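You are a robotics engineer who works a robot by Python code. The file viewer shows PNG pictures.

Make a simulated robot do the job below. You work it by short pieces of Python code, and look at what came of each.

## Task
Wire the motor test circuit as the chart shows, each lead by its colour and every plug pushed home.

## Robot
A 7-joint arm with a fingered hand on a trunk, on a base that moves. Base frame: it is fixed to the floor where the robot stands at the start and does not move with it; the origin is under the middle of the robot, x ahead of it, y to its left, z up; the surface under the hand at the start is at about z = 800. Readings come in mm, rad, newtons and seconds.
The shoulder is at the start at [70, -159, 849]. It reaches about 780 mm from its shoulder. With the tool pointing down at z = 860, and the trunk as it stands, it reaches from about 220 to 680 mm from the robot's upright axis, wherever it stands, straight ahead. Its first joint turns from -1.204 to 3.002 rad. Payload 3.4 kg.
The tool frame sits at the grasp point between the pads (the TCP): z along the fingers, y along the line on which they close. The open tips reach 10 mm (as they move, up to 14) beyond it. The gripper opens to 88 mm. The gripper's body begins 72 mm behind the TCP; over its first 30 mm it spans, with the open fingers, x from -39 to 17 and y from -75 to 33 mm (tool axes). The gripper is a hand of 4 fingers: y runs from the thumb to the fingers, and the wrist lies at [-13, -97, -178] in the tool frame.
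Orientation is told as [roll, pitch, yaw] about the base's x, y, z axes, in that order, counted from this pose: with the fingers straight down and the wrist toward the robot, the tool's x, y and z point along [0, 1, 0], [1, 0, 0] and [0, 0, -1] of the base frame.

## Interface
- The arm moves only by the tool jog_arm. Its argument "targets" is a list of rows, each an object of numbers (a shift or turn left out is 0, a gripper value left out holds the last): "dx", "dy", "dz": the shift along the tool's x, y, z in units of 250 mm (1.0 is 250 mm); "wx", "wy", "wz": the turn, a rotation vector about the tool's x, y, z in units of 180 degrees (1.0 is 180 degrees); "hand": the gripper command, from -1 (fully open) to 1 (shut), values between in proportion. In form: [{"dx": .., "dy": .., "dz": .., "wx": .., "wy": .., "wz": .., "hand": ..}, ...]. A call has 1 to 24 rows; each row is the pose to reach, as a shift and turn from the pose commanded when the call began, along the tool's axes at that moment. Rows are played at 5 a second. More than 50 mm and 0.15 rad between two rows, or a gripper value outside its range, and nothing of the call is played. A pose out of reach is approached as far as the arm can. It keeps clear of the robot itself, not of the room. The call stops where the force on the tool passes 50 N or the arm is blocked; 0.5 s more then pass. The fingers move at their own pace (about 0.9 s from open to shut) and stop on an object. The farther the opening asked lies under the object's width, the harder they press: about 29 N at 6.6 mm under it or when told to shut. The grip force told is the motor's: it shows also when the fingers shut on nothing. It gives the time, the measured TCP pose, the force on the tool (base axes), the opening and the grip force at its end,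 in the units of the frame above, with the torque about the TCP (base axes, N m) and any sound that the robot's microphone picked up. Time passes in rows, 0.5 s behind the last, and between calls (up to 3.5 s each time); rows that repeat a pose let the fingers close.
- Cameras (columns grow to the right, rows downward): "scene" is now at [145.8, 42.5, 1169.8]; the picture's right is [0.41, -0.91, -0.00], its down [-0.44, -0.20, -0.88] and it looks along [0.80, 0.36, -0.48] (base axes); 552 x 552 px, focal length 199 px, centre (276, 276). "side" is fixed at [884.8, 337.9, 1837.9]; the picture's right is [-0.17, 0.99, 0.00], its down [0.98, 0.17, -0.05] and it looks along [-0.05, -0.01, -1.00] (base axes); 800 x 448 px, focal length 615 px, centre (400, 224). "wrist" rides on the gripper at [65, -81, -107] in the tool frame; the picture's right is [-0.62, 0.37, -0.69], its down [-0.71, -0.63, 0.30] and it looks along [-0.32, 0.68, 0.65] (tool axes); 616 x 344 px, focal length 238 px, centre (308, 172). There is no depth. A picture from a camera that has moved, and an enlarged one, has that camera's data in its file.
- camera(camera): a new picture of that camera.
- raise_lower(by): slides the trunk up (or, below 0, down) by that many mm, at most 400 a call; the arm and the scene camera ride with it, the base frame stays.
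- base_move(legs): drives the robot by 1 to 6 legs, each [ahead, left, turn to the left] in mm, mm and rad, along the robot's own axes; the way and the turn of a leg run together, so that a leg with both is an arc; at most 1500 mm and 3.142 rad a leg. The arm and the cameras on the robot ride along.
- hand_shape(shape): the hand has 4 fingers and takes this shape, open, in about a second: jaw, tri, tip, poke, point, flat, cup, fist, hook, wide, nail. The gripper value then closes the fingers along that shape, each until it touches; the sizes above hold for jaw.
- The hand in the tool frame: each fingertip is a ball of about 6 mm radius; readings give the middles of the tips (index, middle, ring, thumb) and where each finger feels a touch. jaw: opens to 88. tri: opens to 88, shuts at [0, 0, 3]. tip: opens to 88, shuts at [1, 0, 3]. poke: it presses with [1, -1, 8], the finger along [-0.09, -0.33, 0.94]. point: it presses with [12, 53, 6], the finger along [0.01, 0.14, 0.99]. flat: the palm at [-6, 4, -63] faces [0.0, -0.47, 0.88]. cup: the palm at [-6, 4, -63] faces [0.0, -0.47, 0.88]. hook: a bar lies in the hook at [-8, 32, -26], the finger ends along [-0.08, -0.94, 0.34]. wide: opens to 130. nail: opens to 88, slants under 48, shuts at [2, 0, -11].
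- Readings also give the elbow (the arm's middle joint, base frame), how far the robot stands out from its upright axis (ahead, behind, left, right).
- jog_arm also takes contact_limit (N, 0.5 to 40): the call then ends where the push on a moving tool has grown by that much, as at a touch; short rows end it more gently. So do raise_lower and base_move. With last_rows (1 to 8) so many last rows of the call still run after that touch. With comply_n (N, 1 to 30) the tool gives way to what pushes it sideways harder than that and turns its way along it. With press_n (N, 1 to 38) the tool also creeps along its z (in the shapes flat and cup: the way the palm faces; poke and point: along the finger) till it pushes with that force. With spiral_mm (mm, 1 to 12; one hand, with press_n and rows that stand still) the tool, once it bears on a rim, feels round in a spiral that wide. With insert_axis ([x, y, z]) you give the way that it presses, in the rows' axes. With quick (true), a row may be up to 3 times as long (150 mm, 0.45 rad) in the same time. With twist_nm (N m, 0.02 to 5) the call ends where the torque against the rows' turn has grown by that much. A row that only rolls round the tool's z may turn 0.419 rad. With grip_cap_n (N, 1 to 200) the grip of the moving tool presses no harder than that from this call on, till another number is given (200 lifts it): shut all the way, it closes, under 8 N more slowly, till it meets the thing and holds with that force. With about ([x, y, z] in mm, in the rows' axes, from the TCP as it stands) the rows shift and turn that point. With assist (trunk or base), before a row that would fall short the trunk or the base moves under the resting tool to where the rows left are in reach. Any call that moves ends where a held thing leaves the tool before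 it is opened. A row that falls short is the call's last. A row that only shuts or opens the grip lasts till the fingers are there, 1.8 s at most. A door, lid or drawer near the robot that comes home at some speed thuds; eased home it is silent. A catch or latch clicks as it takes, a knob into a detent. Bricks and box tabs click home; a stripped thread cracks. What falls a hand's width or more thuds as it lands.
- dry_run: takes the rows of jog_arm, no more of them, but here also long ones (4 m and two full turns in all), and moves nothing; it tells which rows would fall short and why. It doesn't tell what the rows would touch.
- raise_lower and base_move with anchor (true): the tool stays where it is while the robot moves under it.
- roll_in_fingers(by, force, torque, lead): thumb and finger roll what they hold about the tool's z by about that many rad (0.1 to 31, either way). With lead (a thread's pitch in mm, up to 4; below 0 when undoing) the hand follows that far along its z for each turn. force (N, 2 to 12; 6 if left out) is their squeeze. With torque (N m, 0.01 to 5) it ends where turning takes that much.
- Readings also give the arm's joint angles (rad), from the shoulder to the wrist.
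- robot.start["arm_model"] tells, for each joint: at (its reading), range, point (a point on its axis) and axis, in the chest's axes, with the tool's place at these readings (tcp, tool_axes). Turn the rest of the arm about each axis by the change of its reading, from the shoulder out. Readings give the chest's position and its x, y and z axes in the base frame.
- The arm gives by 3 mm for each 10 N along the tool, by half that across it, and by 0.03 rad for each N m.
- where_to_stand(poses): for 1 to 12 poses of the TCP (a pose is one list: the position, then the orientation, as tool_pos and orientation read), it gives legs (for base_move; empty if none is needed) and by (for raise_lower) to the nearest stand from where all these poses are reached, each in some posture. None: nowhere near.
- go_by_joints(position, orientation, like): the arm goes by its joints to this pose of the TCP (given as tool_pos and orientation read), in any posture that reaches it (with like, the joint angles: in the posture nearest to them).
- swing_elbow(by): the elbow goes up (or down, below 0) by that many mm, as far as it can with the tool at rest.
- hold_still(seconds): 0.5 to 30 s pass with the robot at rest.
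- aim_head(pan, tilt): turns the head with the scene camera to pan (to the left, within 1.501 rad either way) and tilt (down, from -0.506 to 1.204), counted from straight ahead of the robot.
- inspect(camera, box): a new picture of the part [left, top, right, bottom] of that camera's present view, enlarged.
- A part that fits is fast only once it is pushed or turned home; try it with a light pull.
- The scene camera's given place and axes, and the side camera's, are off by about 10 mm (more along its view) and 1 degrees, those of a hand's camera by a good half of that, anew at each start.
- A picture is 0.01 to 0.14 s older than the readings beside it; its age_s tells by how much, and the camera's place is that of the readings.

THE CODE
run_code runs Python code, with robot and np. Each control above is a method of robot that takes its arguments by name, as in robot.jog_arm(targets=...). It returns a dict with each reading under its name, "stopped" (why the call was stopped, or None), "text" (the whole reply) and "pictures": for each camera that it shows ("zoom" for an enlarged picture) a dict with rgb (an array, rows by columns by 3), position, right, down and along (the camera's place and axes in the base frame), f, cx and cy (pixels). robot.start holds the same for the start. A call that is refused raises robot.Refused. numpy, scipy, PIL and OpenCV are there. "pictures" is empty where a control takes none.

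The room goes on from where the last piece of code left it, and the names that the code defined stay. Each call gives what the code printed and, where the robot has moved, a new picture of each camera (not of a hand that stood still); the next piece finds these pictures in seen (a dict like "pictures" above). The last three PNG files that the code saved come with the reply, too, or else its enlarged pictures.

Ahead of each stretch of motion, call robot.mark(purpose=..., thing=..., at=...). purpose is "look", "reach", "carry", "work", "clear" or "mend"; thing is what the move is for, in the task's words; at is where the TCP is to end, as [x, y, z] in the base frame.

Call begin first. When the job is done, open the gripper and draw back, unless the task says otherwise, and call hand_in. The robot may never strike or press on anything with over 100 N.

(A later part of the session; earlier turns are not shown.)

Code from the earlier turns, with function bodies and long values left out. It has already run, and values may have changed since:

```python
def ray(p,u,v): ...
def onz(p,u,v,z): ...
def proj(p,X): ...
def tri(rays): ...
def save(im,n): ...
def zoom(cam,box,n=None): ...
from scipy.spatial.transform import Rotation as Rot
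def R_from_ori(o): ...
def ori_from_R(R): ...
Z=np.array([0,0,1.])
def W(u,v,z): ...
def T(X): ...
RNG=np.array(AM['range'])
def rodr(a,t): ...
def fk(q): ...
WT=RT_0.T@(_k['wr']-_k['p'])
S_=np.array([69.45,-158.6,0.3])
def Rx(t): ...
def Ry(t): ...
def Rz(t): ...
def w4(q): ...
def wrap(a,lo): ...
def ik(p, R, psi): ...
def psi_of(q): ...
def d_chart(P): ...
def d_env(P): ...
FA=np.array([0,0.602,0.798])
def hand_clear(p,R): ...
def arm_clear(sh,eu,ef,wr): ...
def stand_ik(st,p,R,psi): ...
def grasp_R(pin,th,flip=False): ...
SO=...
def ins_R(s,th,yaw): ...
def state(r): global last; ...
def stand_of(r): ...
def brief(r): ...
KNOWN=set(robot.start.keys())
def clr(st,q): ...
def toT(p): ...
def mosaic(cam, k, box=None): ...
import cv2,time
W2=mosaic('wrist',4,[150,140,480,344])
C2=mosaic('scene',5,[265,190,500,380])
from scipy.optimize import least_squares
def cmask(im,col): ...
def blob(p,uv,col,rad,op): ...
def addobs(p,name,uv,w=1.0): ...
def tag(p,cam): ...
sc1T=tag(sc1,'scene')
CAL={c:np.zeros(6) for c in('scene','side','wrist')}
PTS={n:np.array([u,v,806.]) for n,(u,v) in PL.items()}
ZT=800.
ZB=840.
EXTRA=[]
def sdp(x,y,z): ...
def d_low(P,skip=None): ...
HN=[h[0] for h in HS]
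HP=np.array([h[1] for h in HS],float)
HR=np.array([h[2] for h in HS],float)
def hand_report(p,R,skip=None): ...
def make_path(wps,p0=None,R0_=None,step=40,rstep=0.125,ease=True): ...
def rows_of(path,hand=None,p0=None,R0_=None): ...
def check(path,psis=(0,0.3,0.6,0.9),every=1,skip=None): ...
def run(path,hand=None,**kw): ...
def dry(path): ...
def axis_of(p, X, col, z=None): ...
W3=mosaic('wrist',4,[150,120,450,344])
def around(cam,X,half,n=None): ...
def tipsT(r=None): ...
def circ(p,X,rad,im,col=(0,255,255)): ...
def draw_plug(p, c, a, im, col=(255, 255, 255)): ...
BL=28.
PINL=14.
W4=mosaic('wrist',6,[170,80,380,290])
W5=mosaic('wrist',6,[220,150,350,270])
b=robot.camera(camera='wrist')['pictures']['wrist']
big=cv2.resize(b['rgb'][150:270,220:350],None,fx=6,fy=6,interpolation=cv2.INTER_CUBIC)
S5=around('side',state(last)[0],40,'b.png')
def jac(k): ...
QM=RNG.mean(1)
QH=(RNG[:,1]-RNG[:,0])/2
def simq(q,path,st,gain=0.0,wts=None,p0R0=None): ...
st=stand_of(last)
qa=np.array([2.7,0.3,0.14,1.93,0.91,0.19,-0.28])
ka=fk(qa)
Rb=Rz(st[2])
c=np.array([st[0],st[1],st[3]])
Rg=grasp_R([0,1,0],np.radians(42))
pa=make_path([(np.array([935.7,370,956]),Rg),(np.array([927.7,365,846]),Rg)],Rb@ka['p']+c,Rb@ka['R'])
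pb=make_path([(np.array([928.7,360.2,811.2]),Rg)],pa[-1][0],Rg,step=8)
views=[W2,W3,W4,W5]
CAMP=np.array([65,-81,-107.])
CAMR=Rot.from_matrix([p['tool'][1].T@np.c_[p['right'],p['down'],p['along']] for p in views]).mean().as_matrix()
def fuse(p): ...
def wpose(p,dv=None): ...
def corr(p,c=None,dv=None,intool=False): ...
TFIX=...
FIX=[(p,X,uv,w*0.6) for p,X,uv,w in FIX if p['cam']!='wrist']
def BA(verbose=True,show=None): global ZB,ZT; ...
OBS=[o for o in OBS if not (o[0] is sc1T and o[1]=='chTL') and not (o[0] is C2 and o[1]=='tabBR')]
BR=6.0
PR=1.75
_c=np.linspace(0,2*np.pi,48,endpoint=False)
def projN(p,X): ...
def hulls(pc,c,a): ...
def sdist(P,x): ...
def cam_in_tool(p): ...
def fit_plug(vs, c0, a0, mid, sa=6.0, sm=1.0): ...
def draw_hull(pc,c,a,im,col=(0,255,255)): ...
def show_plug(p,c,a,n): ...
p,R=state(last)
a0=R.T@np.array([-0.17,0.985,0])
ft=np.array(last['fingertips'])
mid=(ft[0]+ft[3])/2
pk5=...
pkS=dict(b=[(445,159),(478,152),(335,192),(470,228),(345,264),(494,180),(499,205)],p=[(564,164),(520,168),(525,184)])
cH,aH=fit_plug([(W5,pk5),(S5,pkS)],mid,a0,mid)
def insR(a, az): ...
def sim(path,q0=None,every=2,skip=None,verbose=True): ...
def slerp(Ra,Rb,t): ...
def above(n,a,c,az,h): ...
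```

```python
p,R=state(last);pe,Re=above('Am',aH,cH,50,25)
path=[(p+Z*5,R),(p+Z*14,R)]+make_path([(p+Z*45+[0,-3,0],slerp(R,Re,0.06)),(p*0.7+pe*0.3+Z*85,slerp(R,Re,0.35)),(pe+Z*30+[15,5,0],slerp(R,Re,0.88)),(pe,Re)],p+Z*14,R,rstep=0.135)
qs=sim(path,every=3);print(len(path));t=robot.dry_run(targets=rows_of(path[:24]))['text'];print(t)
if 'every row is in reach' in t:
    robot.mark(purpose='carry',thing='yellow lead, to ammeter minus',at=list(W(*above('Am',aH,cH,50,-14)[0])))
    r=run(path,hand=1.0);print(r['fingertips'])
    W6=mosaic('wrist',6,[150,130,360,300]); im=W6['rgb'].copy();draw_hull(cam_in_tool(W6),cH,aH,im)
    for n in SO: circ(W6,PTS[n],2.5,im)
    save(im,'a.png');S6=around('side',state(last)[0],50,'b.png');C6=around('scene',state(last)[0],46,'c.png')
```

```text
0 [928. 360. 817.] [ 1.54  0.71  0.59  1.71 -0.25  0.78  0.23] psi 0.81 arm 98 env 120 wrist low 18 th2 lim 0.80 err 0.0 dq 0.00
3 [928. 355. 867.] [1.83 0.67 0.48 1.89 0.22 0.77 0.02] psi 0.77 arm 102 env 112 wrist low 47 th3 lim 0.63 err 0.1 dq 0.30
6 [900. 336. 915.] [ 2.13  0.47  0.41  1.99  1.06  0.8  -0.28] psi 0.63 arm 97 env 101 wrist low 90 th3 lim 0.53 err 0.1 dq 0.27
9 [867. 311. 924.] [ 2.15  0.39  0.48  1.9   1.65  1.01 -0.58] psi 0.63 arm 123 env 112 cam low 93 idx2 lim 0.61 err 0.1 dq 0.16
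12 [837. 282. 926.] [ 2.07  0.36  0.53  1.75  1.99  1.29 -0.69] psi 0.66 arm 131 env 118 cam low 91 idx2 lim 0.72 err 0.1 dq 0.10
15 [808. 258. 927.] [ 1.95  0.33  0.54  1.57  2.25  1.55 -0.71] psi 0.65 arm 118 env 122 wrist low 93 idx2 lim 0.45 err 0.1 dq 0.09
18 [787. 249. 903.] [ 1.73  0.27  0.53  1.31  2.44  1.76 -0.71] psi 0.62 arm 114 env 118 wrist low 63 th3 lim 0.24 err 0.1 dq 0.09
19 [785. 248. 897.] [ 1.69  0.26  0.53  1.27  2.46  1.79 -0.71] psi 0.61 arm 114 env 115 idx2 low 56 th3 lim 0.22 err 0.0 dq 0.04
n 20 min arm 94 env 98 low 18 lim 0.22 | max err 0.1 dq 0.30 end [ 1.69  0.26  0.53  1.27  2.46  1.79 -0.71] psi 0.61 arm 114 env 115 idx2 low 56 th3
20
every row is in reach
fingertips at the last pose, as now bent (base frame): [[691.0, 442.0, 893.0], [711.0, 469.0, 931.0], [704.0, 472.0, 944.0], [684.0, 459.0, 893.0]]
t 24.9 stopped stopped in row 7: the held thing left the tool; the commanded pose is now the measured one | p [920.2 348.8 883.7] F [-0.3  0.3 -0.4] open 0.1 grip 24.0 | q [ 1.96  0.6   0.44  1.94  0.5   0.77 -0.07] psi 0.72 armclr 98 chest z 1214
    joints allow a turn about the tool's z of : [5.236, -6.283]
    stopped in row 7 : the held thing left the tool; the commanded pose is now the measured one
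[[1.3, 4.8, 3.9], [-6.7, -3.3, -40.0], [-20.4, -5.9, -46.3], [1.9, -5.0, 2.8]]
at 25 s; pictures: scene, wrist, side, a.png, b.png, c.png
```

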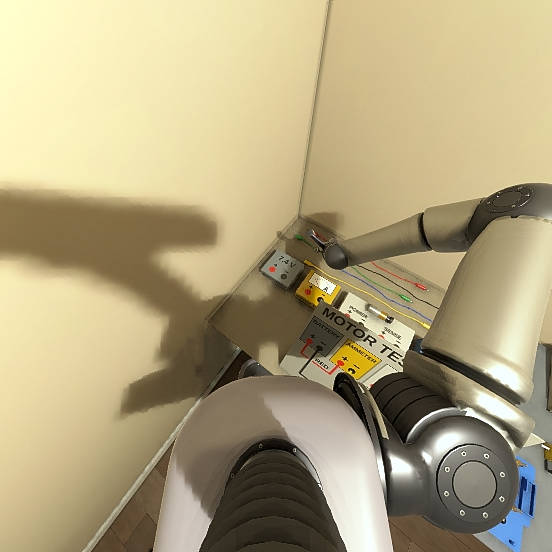

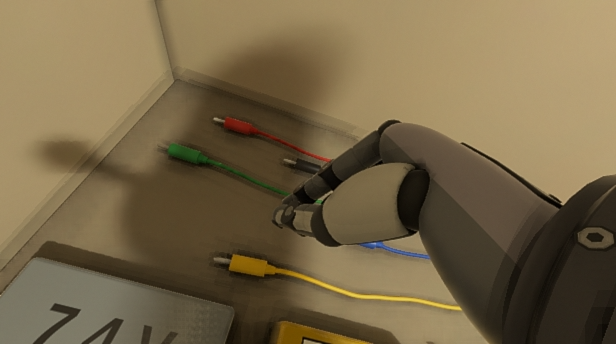

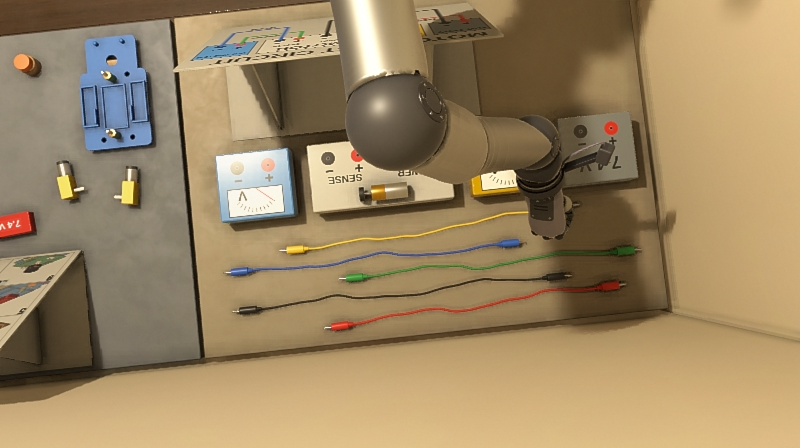

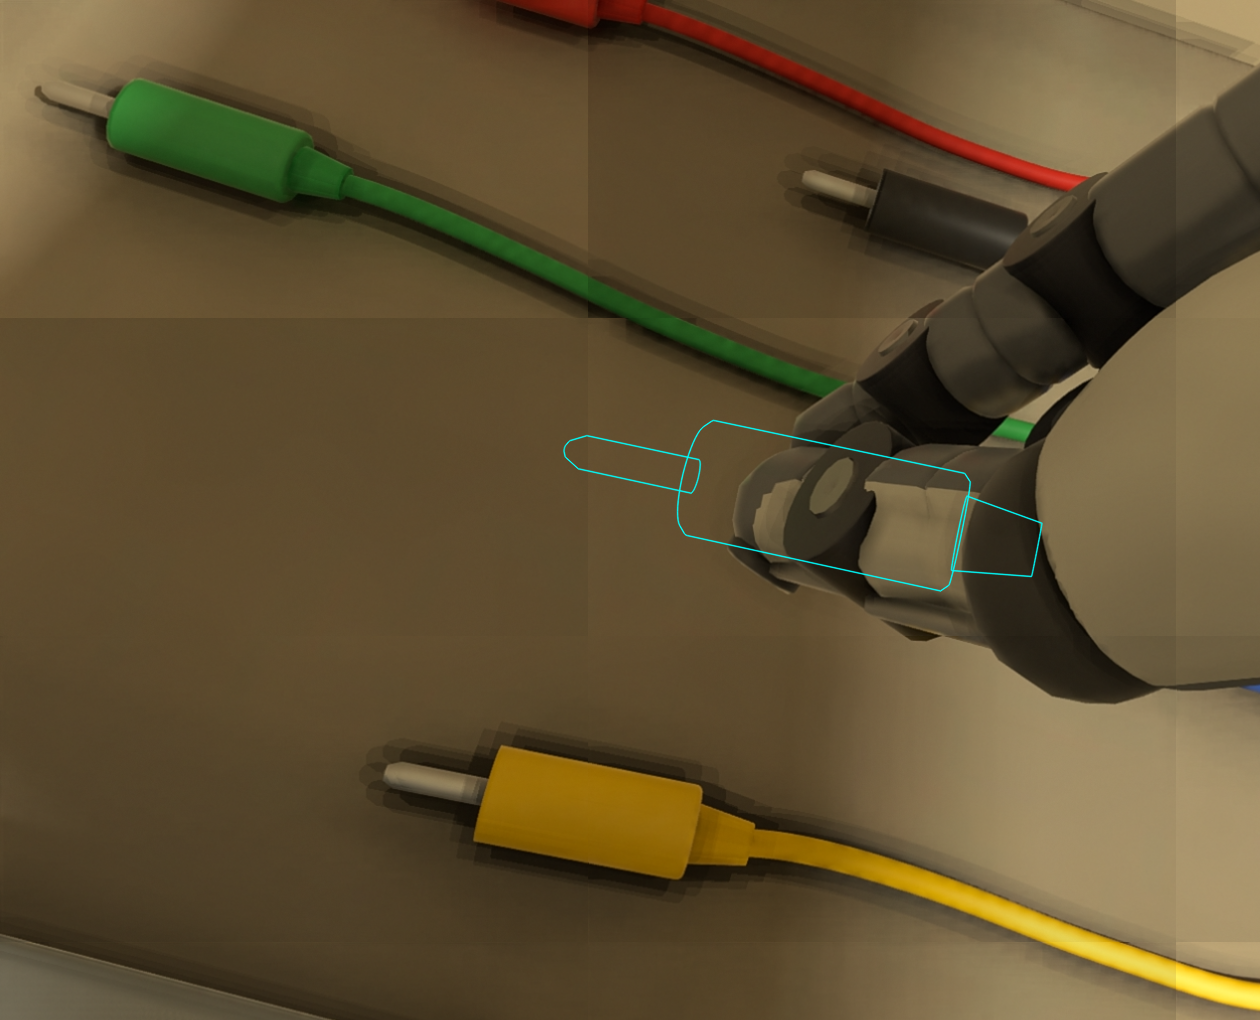

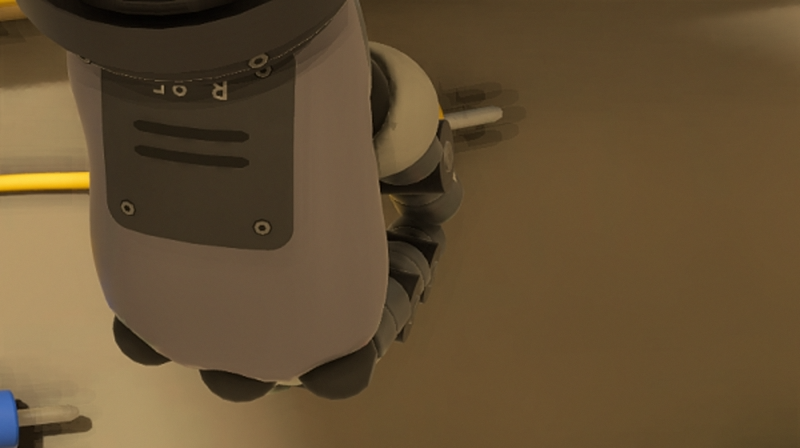

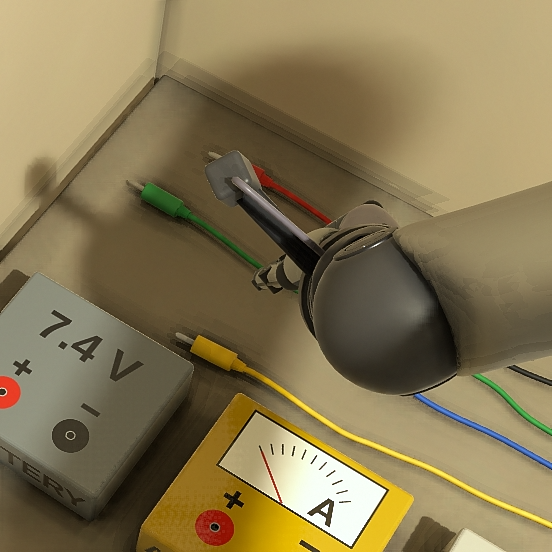

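```python
def fit_lying(vs,c0,pin0):
    cs=[corr(v[0]) for v in vs];an0=np.arctan2(pin0[1],pin0[0])
    def un(x): return np.array([c0[0]+x[0],c0[1]+x[1],ZT+BR+x[3]]),np.array([np.cos(an0+x[2]),np.sin(an0+x[2]),0])
    def res(x):
        c,a=un(x);o=[x[3]/0.3]
        for i,((p,pk),pc) in enumerate(zip(vs,cs)):
            off=x[4+3*i:7+3*i];H=hulls(pc,c+off,a);o+=list(off/0.7)
            for k,L in pk.items(): o+=[sdist(H[k],np.array(u,float))/1.5 for u in L]
        return np.array(o)
    s=least_squares(res,np.zeros(4+3*len(vs)),x_scale=np.r_[1,1,.05,1,np.ones(3*len(vs))],loss='soft_l1');c,a=un(s.x)
    print('lying',c.round(1),a.round(3),'rms %.2f'%np.sqrt((s.fun**2).mean()),s.x[4:].round(1));return c,a
c0=onz(corr(W6),588,812,807);print(c0,onz(corr(C6),214,352,807))
cY,aY=fit_lying([(W6,dict(b=[(520,749),(680,780),(490,844),(660,875),(489,790),(480,820),(701,800),(688,870)],p=[(384,773),(410,763),(480,777),(405,789),(470,802)])),(C6,dict(b=[(203,335),(236,351),(197,353),(226,371)],p=[(175,334)]))],c0,[0,1])
robot.mark(purpose='mend',thing='yellow lead, left plug',at=list(W(*cY)))
r=robot.hand_shape(shape='nail');brief(r);print(r['fingertips'])
```

```text
[899.38099576 366.3863788  807.        ] [901.04286005 366.362669   807.        ]
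lying [900.2 365.9 806.8] [-0.074  0.997  0.   ] rms 0.74 [-0.6 -0.2  0.   0.6  0.2  0.3]
t 25.9 stopped None | p [921.3 350.2 883.9] F [-0.9 -0.7 -0.6] open 79.6 grip 0.1 | q [ 1.96  0.6   0.44  1.94  0.5   0.77 -0.07] psi 0.72 armclr 96 chest z 1214
[[0.3, 42.2, 4.6], [-6.7, -3.3, -40.0], [-21.0, -6.2, -47.2], [0.5, -45.6, 3.1]]
at 26 s; pictures: scene, wrist, side
```

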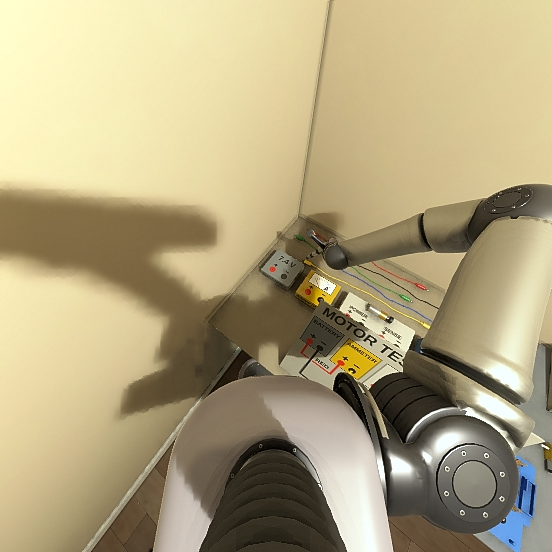

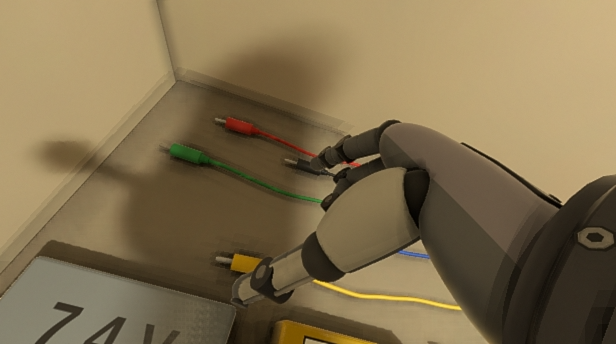

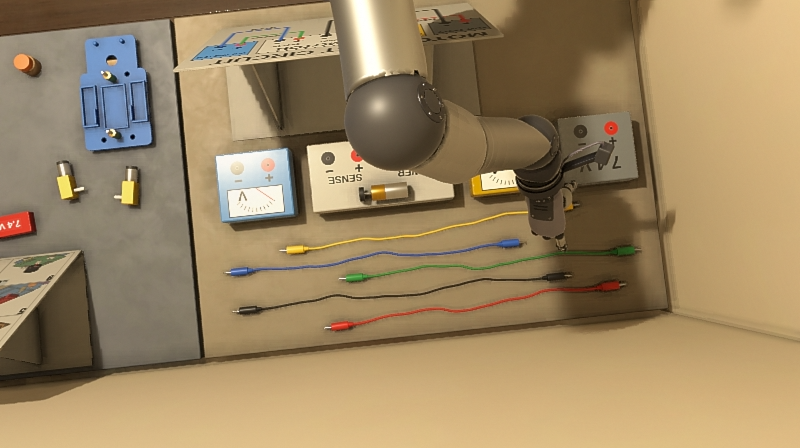

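```python
PTS_y2=cY.copy()
Rg=grasp_R(aY,np.radians(36))
path=make_path([(cY+[2,-1,62],Rg)],step=20,rstep=0.1)
r=run(path,hand=np.linspace(-0.5,0.5,len(path)));print(r['fingertips'])
r=robot.camera(camera='side')
W7=mosaic('wrist',6,[220,100,440,300]); im=W7['rgb'].copy();tp=np.array(last['fingertips'])
def circT(p,X,rad,im,col=(0,255,255)):
    pc=cam_in_tool(p);uv=proj(pc,X);rr=rad*p['f']/((X-pc['position'])@pc['along'])
    cv2.circle(im,(int((uv[0]-.5)*16),int((uv[1]-.5)*16)),int(rr*16),col,1,cv2.LINE_AA,4)
for i in (0,3): circT(W7,tp[i],6,im)
save(im,'a.png');S7=around('side',state(last)[0]+[0,-10,15],45,'b.png');C7=around('scene',state(last)[0],35,'c.png')
```

```text
t 28.3 stopped None | p [901.2 364.8 869.5] F [-0.5 -0.1 -0.3] open 26.5 grip 5.6 | q [ 1.82  0.7   0.48  1.95 -0.03  0.78  0.  ] psi 0.78 armclr 90 chest z 1214
    joints allow a turn about the tool's z of : [5.76, -5.76]
[[1.5, 16.8, -10.1], [-6.7, -3.3, -40.0], [-21.1, -5.7, -46.1], [1.0, -20.7, -11.9]]
at 28 s; pictures: scene, wrist, side, a.png, b.png, c.png
```

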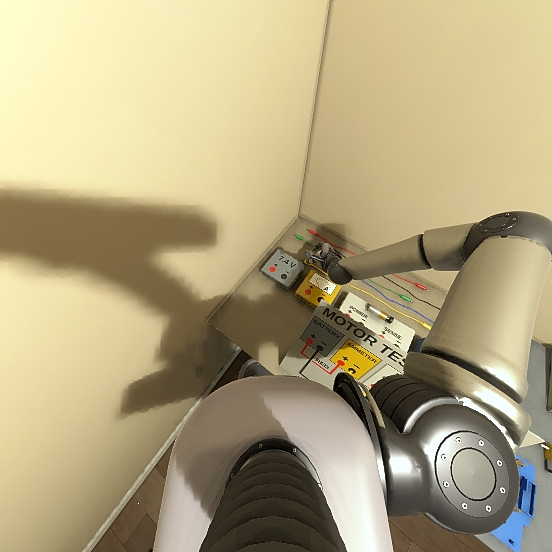

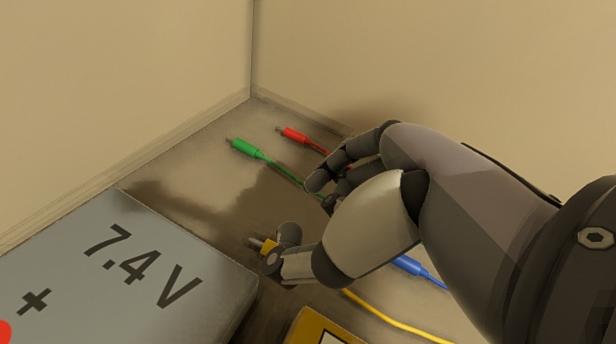

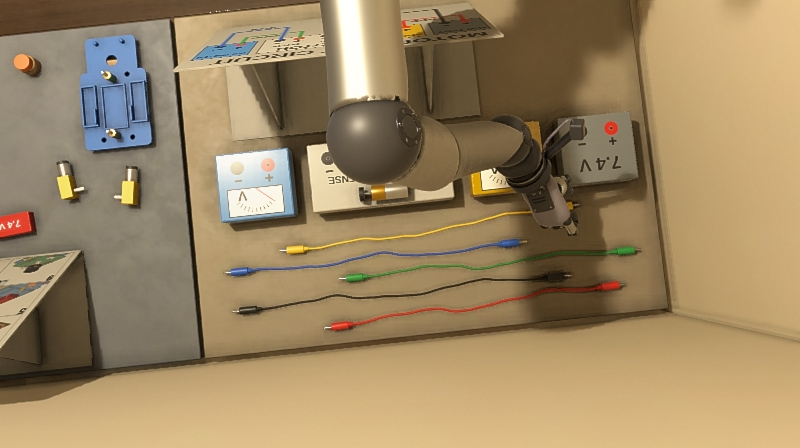

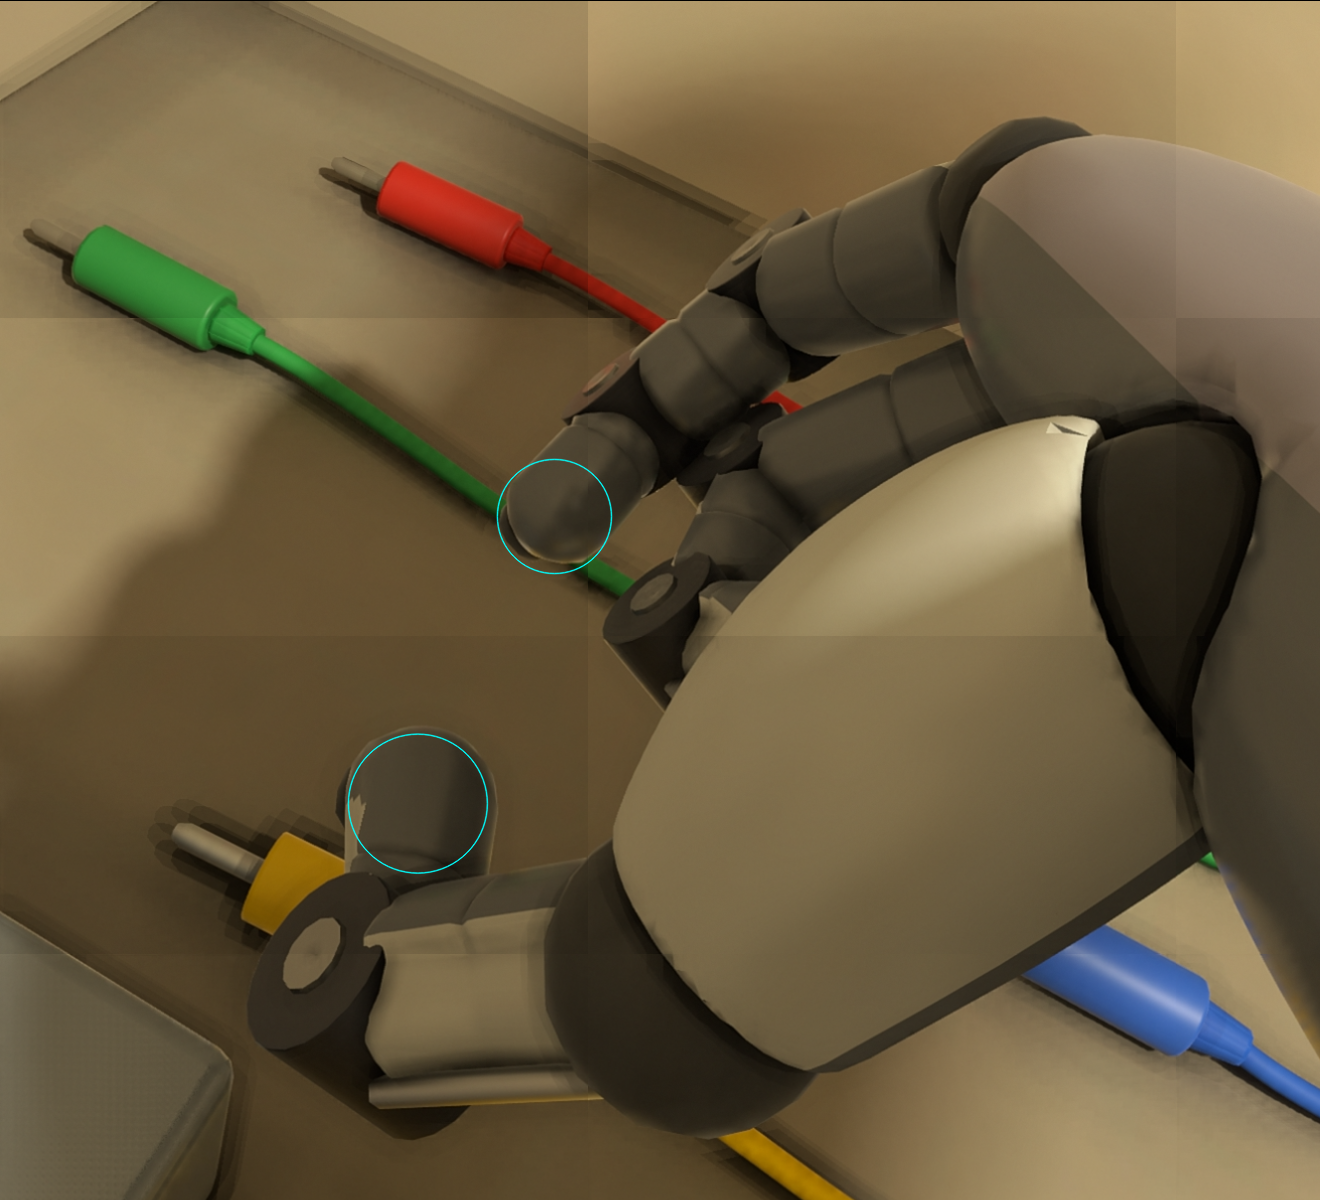

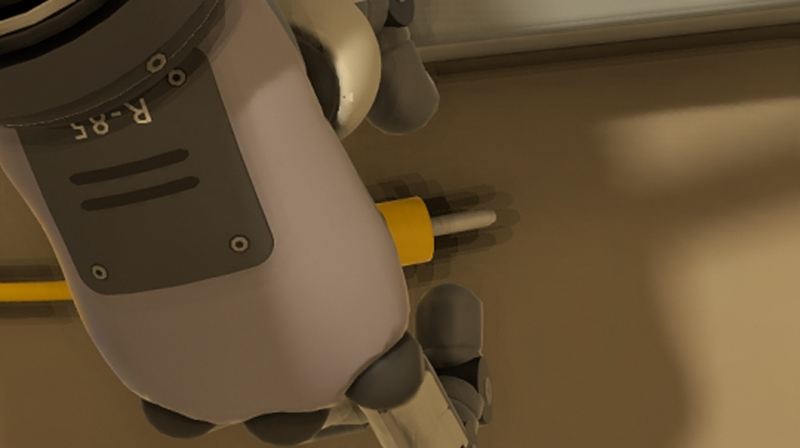

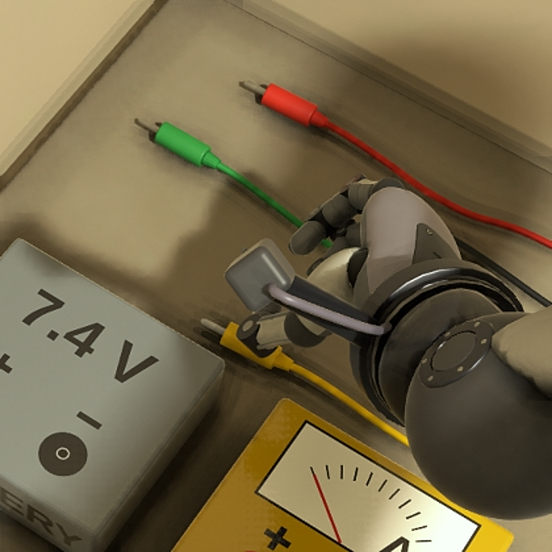

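```python
def onx(p,u,v,x):
    pc=cam_in_tool(p);o,d=ray(pc,u,v);return (o+d*(x-o[0])/d[0]).round(1)
print('nail 26: thumb IP',onx(W7,312,953,8),'index DIP',onx(W7,600,378,7.5),'PIP',onx(W7,750,245,8.5),'thumb MCP',onx(W7,690,990,1),'mid DIP',onx(W7,652,593,-1))
print('tip 28: thumb IP',onx(W4,645,958,7.5),'index DIP',onx(W4,848,541,6),'PIP',onx(W4,988,432,8),'thumb MCP',onx(W4,950,1020,0))
print('tip on plug: thumb IP',onx(W5,397,437,6.5),'index DIP',onx(W5,482,181,8.5),'PIP',onx(W5,637,57,9.5))
print('tip shut: thumb IP',onx(W6,830,487,8.5),'index DIP',onx(W6,897,336,7.5),'PIP',onx(W6,1049,216,9))
SD2=mosaic('side',4,[200,190,680,340]);im=SD2['rgb'].copy();pc=corr(SD2)
for u in range(880,1081,20):
    a,b=proj(pc,[u,-220,803]),proj(pc,[u,500,803]);cv2.line(im,tuple(a.astype(int)),tuple(b.astype(int)),(255,255,255),1);cv2.putText(im,str(u),tuple(a.astype(int)+[0,-2]),0,0.45,(0,0,0),1)
for v in range(-200,501,50):
    a,b=proj(pc,[880,v,803]),proj(pc,[1080,v,803]);cv2.line(im,tuple(a.astype(int)),tuple(b.astype(int)),(255,255,255),1);cv2.putText(im,str(v),tuple(b.astype(int)+[0,12]),0,0.45,(0,0,0),1)
save(im,'a.png')
```

```text
nail 26: thumb IP [  8.  -40.9 -20.4] index DIP [  7.5  31.1 -15. ] PIP [  8.5  44.6 -31.6] thumb MCP [  1.  -40.9 -50. ] mid DIP [ -1.    1.9 -27.8]
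tip 28: thumb IP [  7.5 -29.8 -15.4] index DIP [ 6.  29.6 -6.5] PIP [  8.   36.3 -25.8] thumb MCP [  0.  -33.1 -42.8]
tip on plug: thumb IP [  6.5 -18.1 -12.9] index DIP [ 8.5 17.  -5.2] PIP [  9.5  27.6 -23.4]
tip shut: thumb IP [  8.5 -11.6 -12.3] index DIP [ 7.5 12.  -6.4] PIP [  9.   20.9 -24.8]
at 28 s; pictures: a.png
```

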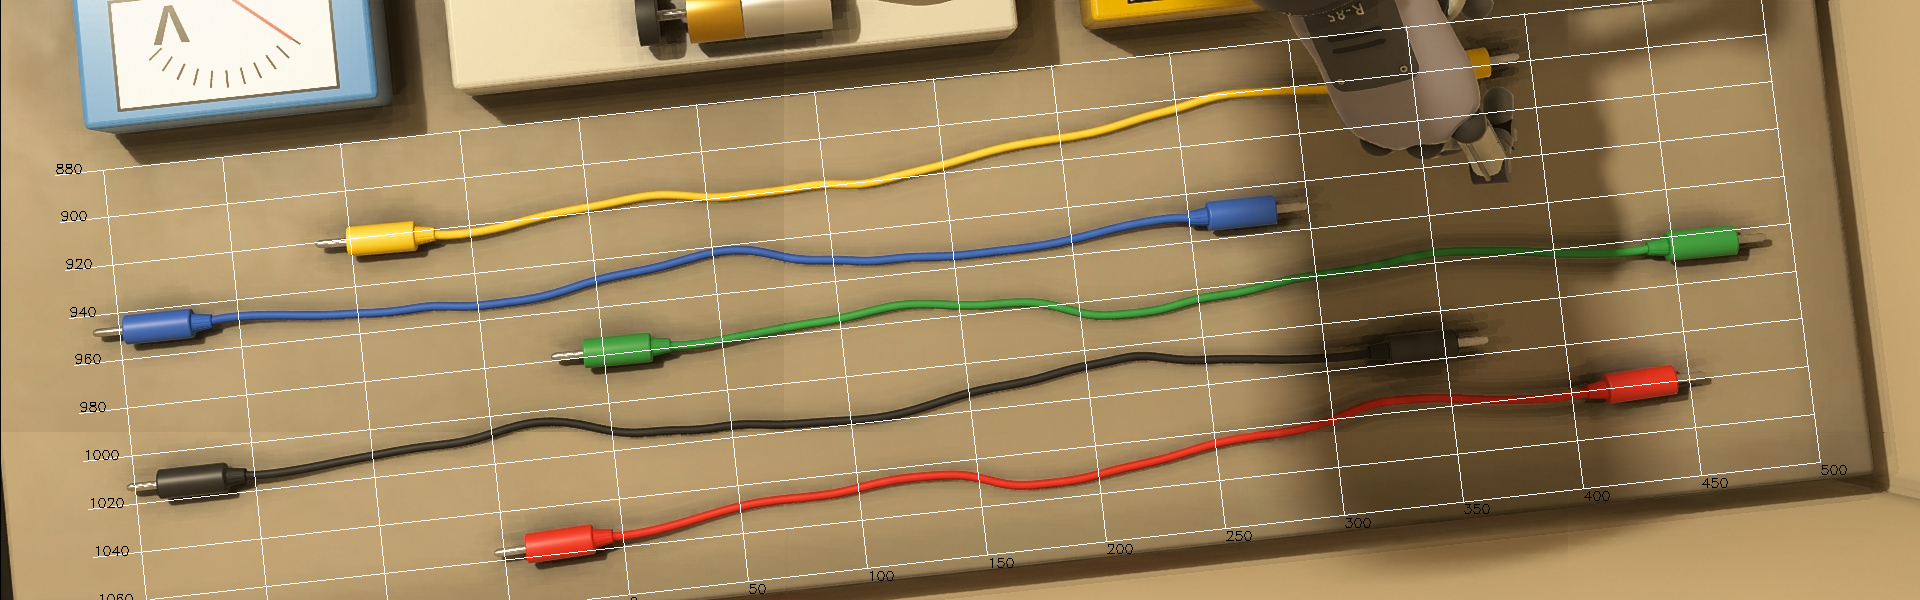

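```python
BOX=[((757,-194,800),(868,-77,841.5)),((757,-45,800),(866,183,841.5)),((757,214,800),(866,333,841.5)),((757,366,800),(867,484,841.5)),((833,31,840),(860,110,869))]
COMMON=[('wrist',WT,36),('wrist2',WT+FA*35,36),('flange',WT+FA*70,35),('palm1',(-10,-30,-95),27),('palm2',(-10,-5,-78),26),('palm3',(-20,12,-66),14),('palm4',(2,12,-66),14),
    ('mid',(-9,22,-36),7.5),('mid2',(-8,3,-28),7),('ring',(-23,20,-42),7.5),('ring2',(-22,2,-34),7),('midtip',(-7,-3,-40),6),('ringtip',(-21,-6,-46),6),
    ('cam',(68,-88,-113),18),('stalk',(40,-78,-122),9),('camcable',(60,-92,-135),10)]
SHP=dict(tip=[('thenar',(0,-36,-66),15),('thMCP',(0,-30,-43),11),('thpp',(0,-27,-28),7.5),('thIP',(0.5,-24,-14.5),8.5),('DIP',(1,24,-6),6.5),('PIP',(1,32,-25),7.5),('iMCP',(3,27,-52),9)],
         nail=[('thenar',(0,-42,-70),15),('thMCP',(1,-40,-50),11),('thpp',(1,-40,-35),7.5),('thIP',(1,-38,-20),8.5),('DIP',(1.5,29,-15),6.5),('PIP',(1.5,42,-31),7.5),('iMCP',(3,30,-54),9)])
def set_model(sh):
    global HN,HP,HR
    HS=COMMON+SHP[sh];HN=[h[0] for h in HS];HP=np.array([h[1] for h in HS],float);HR=np.array([h[2] for h in HS],float)
def gR(pin,th,roll=0,flip=False):
    R=grasp_R(pin,np.radians(th),flip);ax=np.array(pin,float)/np.linalg.norm(pin)
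    Rr=Rot.from_rotvec(ax*np.radians(roll)).as_matrix()
    if (Rr@R)[2,1]>0: Rr=Rr.T   # positive roll: thumb side up
    return (Rr if roll>=0 else Rr.T)@R
def lows(p,R,n=4):
    P=HP@R.T+p;b=d_low(P)-HR;return [(HN[i],round(b[i],1)) for i in np.argsort(b)[:n]]
set_model('tip');MID=np.array([0.4,-0.7,2.9])
for th in (28,33,38,42):
    for roll in (4,8):
        for fw in (0,4):
            R=gR(aY,th,roll);p=cY+aY*fw+Z*1.4-R@MID;print(th,roll,fw,lows(p,R))
```

```text
28 4 0 [('thMCP', np.float64(4.9)), ('thIP', np.float64(6.8)), ('DIP', np.float64(7.4)), ('thpp', np.float64(12.0))]
28 4 4 [('thIP', np.float64(4.3)), ('thMCP', np.float64(7.3)), ('DIP', np.float64(7.4)), ('thpp', np.float64(8.5))]
28 8 0 [('DIP', np.float64(5.6)), ('thIP', np.float64(7.7)), ('thMCP', np.float64(7.9)), ('thpp', np.float64(13.0))]
28 8 4 [('thIP', np.float64(5.4)), ('DIP', np.float64(5.6)), ('thpp', np.float64(9.8)), ('thMCP', np.float64(10.0))]
33 4 0 [('thMCP', np.float64(2.1)), ('DIP', np.float64(7.0)), ('thIP', np.float64(7.7)), ('thpp', np.float64(10.3))]
33 4 4 [('thMCP', np.float64(4.0)), ('thIP', np.float64(5.0)), ('DIP', np.float64(7.0)), ('thpp', np.float64(10.5))]
33 8 0 [('DIP', np.float64(5.2)), ('thMCP', np.float64(5.2)), ('thIP', np.float64(8.5)), ('thpp', np.float64(11.7))]
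33 8 4 [('DIP', np.float64(5.2)), ('thIP', np.float64(5.9)), ('thMCP', np.float64(6.9)), ('thpp', np.float64(11.5))]
38 4 0 [('thMCP', np.float64(-0.1)), ('DIP', np.float64(6.6)), ('thIP', np.float64(8.6)), ('thpp', np.float64(8.7))]
38 4 4 [('thMCP', np.float64(1.2)), ('thIP', np.float64(5.7)), ('DIP', np.float64(6.6)), ('thenar', np.float64(8.8))]
38 8 0 [('thMCP', np.float64(3.1)), ('DIP', np.float64(4.8)), ('thIP', np.float64(9.3)), ('thpp', np.float64(10.1))]
38 8 4 [('thMCP', np.float64(4.1)), ('DIP', np.float64(4.8)), ('thIP', np.float64(6.6)), ('thenar', np.float64(11.9))]
42 4 0 [('thMCP', np.float64(-1.0)), ('thenar', np.float64(5.9)), ('DIP', np.float64(6.2)), ('thpp', np.float64(7.5))]
42 4 4 [('thMCP', np.float64(-0.5)), ('thenar', np.float64(5.8)), ('DIP', np.float64(6.2)), ('thIP', np.float64(6.3))]
42 8 0 [('thMCP', np.float64(2.0)), ('DIP', np.float64(4.5)), ('thpp', np.float64(9.0)), ('thenar', np.float64(9.2))]
42 8 4 [('thMCP', np.float64(2.3)), ('DIP', np.float64(4.5)), ('thIP', np.float64(7.1)), ('thenar', np.float64(9.0))]
at 28 s; pictures: none, as the robot has not moved
```

```python
r=robot.hand_shape(shape='tip');brief(r)
Rg=gR(aY,38,5.5);pg=cY+aY*2+[1.2,0,0]-Rg@MID
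p,R=state(last)
path=[(p*0.8+(pg+Z*55)*0.2,slerp(R,Rg,.3)),(p*0.4+(pg+Z*52)*0.6,slerp(R,Rg,.7)),(pg+Z*48,Rg),(pg+Z*40,Rg),(pg+Z*30,Rg),(pg+Z*21,Rg),(pg+Z*16,Rg)]
r=run(path,hand=[-0.4,0.2,0.58,0.58,0.58,0.58,0.58]);print(r['fingertips'],tipsT()[[0,3]].round(1),(pg+Z*16).round(1))
W8=mosaic('wrist',6,[200,150,380,310]); im=W8['rgb'].copy();draw_hull(corr(W8),cY,aY,im);save(im,'a.png')
S8=around('side',state(last)[0]+[-10,-10,15],45,'b.png');C8=around('scene',state(last)[0]+[-20,-15,15],30,'c.png')
```

```text
t 29.2 stopped None | p [900.7 365.3 868.8] F [ 0.6 -1.   0.3] open 76.7 grip 0.0 | q [ 1.82  0.7   0.48  1.95 -0.03  0.77  0.  ] psi 0.78 armclr 90 chest z 1214
t 31.4 stopped None | p [901.5 365.3 826. ] F [-0.6  0.6  0.5] open 17.5 grip 0.0 | q [ 1.66  0.7   0.54  1.8  -0.12  0.66  0.1 ] psi 0.79 armclr 105 chest z 1214
    joints allow a turn about the tool's z of : [5.76, -5.76]
[[0.1, 14.5, 3.1], [-6.7, -3.3, -40.0], [-20.8, -6.1, -47.0], [-0.3, -15.9, 2.0]] [[915.6 368.3 822.3]
 [885.5 365.1 825.7]] [902.3 365.8 824.8]
at 31 s; pictures: scene, wrist, side, a.png, b.png, c.png
```

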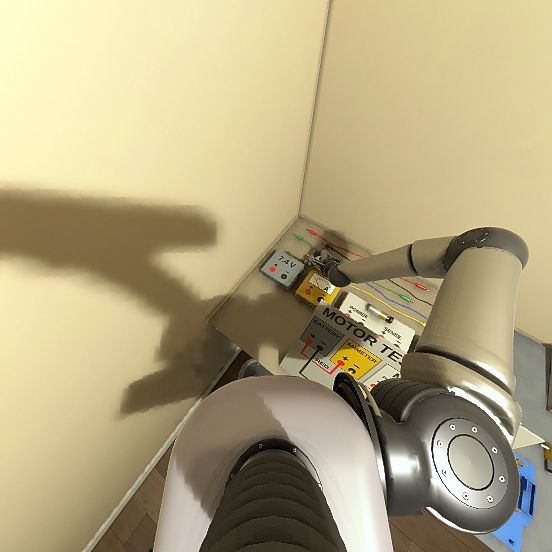

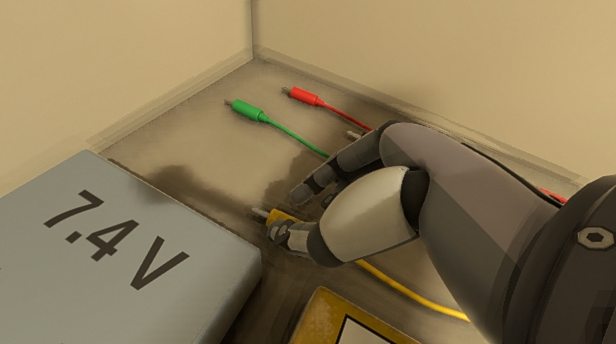

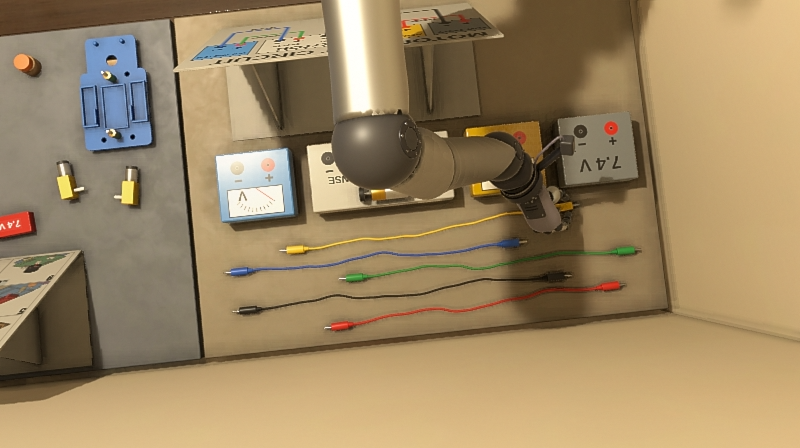

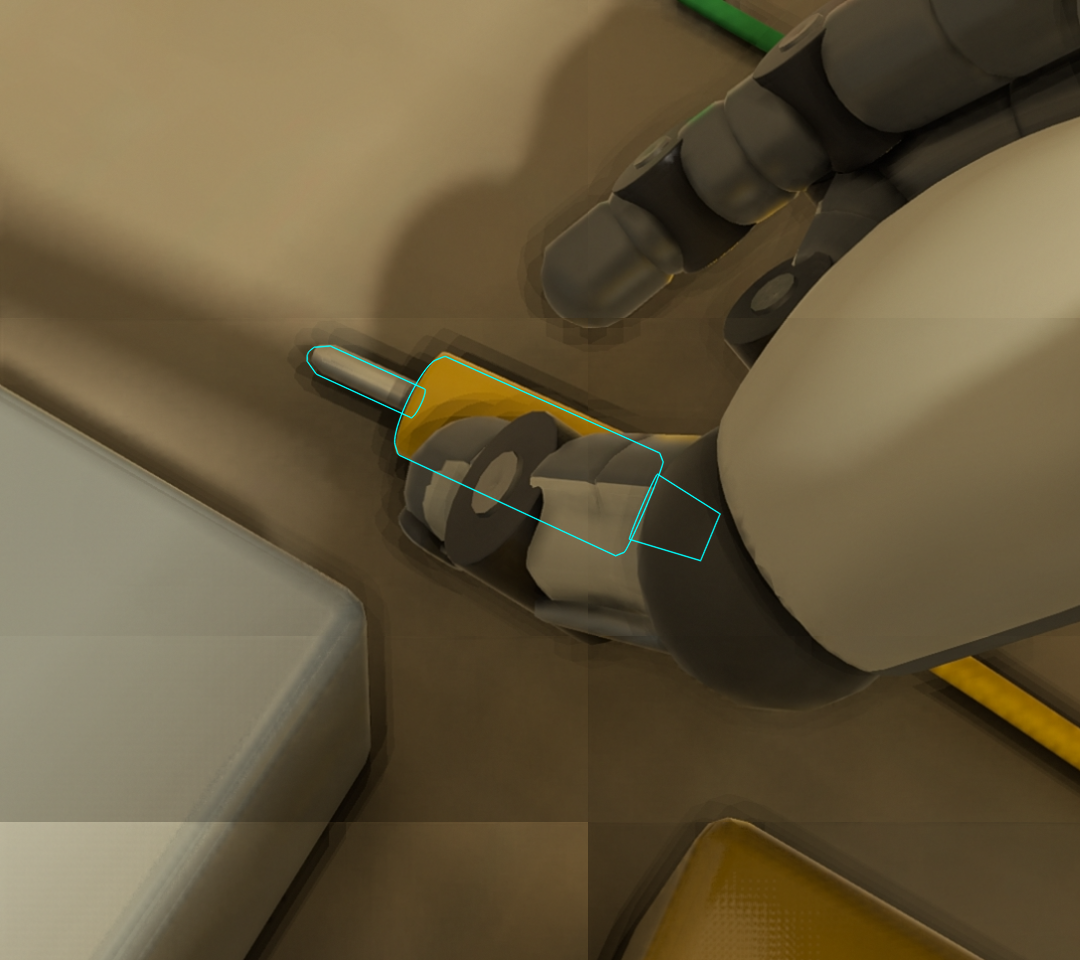

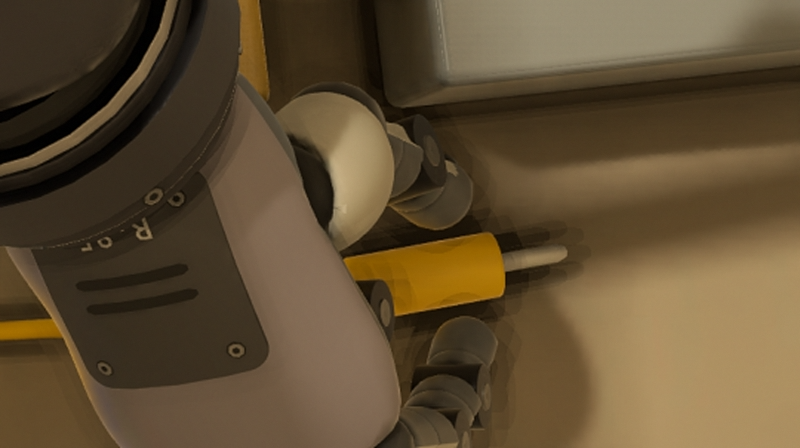

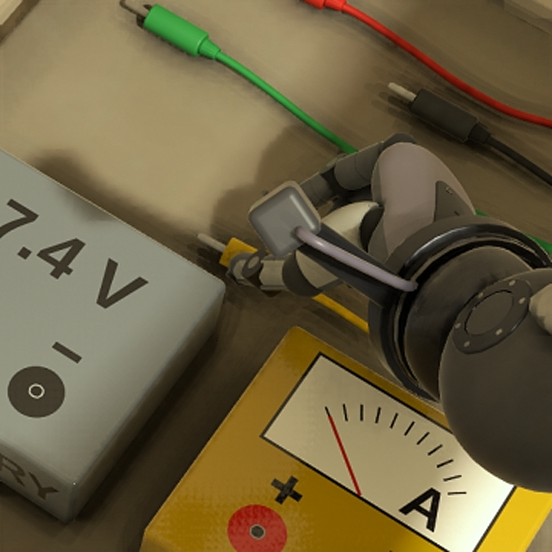

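```python
def rel(steps,hand=None,**kw):
    # steps: shifts in the table frame from the commanded pose
    p,R=state(last);r=robot.jog_arm(targets=rows_of([(p+np.array(s,float),R) for s in steps],hand),**kw);brief(r);print('   tips',r['fingertips'][0],r['fingertips'][3],tipsT()[[0,3]].round(1).tolist());return r
KNOWN|={"joints allow a turn about the tool's z of "}
r=rel([(0.4,0,z) for z in (-5,-10,-13,-15,-16.5,-18,-19,-20,-21,-22)],contact_limit=3.0)
```

```text
t 33.2 stopped stopped in row 7: the force on the tool changed by as much as was asked; the commanded pose now lies on the row's line, as far along as the tool got | p [901.4 366.4 811.7] F [-0.3  0.3  1.5] open 16.7 grip 0.1 | q [ 1.6   0.69  0.56  1.75 -0.16  0.66  0.13] psi 0.79 armclr 103 chest z 1214
    touch : [[-3.6, 16.2, 9.3], None, None, None]
    joints allow a turn about the tool's z of : [5.934, -5.76]
    stopped in row 7 : the force on the tool changed by as much as was asked; the commanded pose now lies on the row's line, as far along as the tool got
   tips [0.0, 15.0, 4.1] [0.1, -15.7, 3.4] [[915.9, 370.1, 807.1], [885.5, 367.4, 810.5]]
at 33 s; pictures: scene, wrist, side
```

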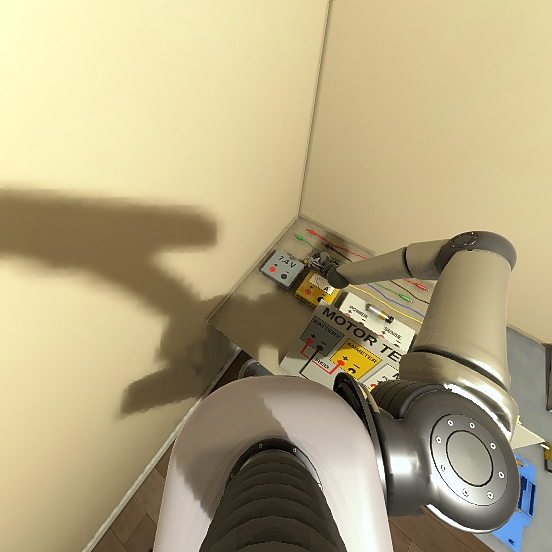

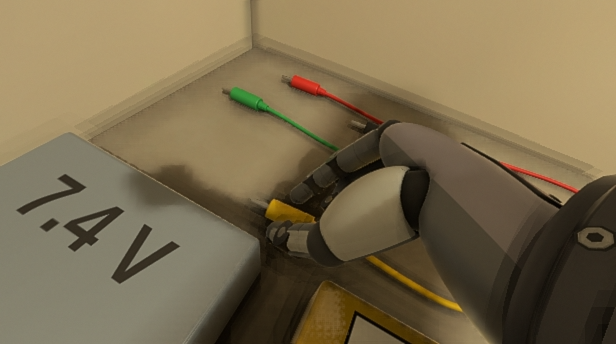

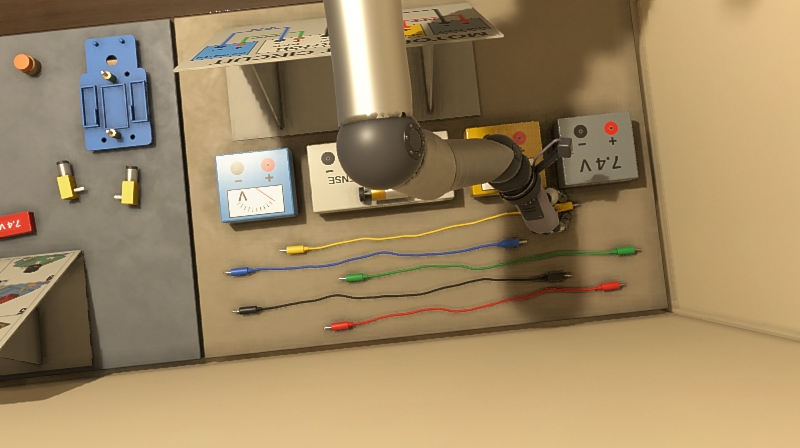

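```python
KNOWN|={k for k in last if k.startswith('joints allow')}
r=rel([(0,0,-1.5),(0,0,-2.0),(0,0,-2.0),(0,0,-2.0)],hand=[0.58,0.58,1,1],grip_cap_n=5)
def look(tagn='a.png',box=[220,150,360,270],c=None,a=None):
    p=mosaic('wrist',6,box);im=p['rgb'].copy();p['tips']=np.array(last['fingertips'])
    if c is not None: draw_hull(cam_in_tool(p),c,a,im)
    save(im,tagn);return p
p,R=state(last)
W9=look('a.png',c=R.T@(cY-p),a=R.T@aY);S9=around('side',state(last)[0],40,'b.png')
```

```text
t 35.3 stopped None | p [903.1 365.  809.6] F [ 0.2 -0.5  5.7] open 7.0 grip 4.6 | q [ 1.6   0.69  0.56  1.74 -0.16  0.65  0.13] psi 0.79 armclr 104 chest z 1215
    mean force : [0.3, 0.39, 4.02]
    touch : [[-1.3, 8.5, 6.5], None, None, [0.1, -5.0, 3.0]]
   tips [1.6, 9.6, 3.2] [0.1, -10.1, 3.0] [[912.3, 369.0, 807.2], [892.7, 366.2, 808.2]]
at 35 s; pictures: scene, wrist, side, a.png, b.png
```

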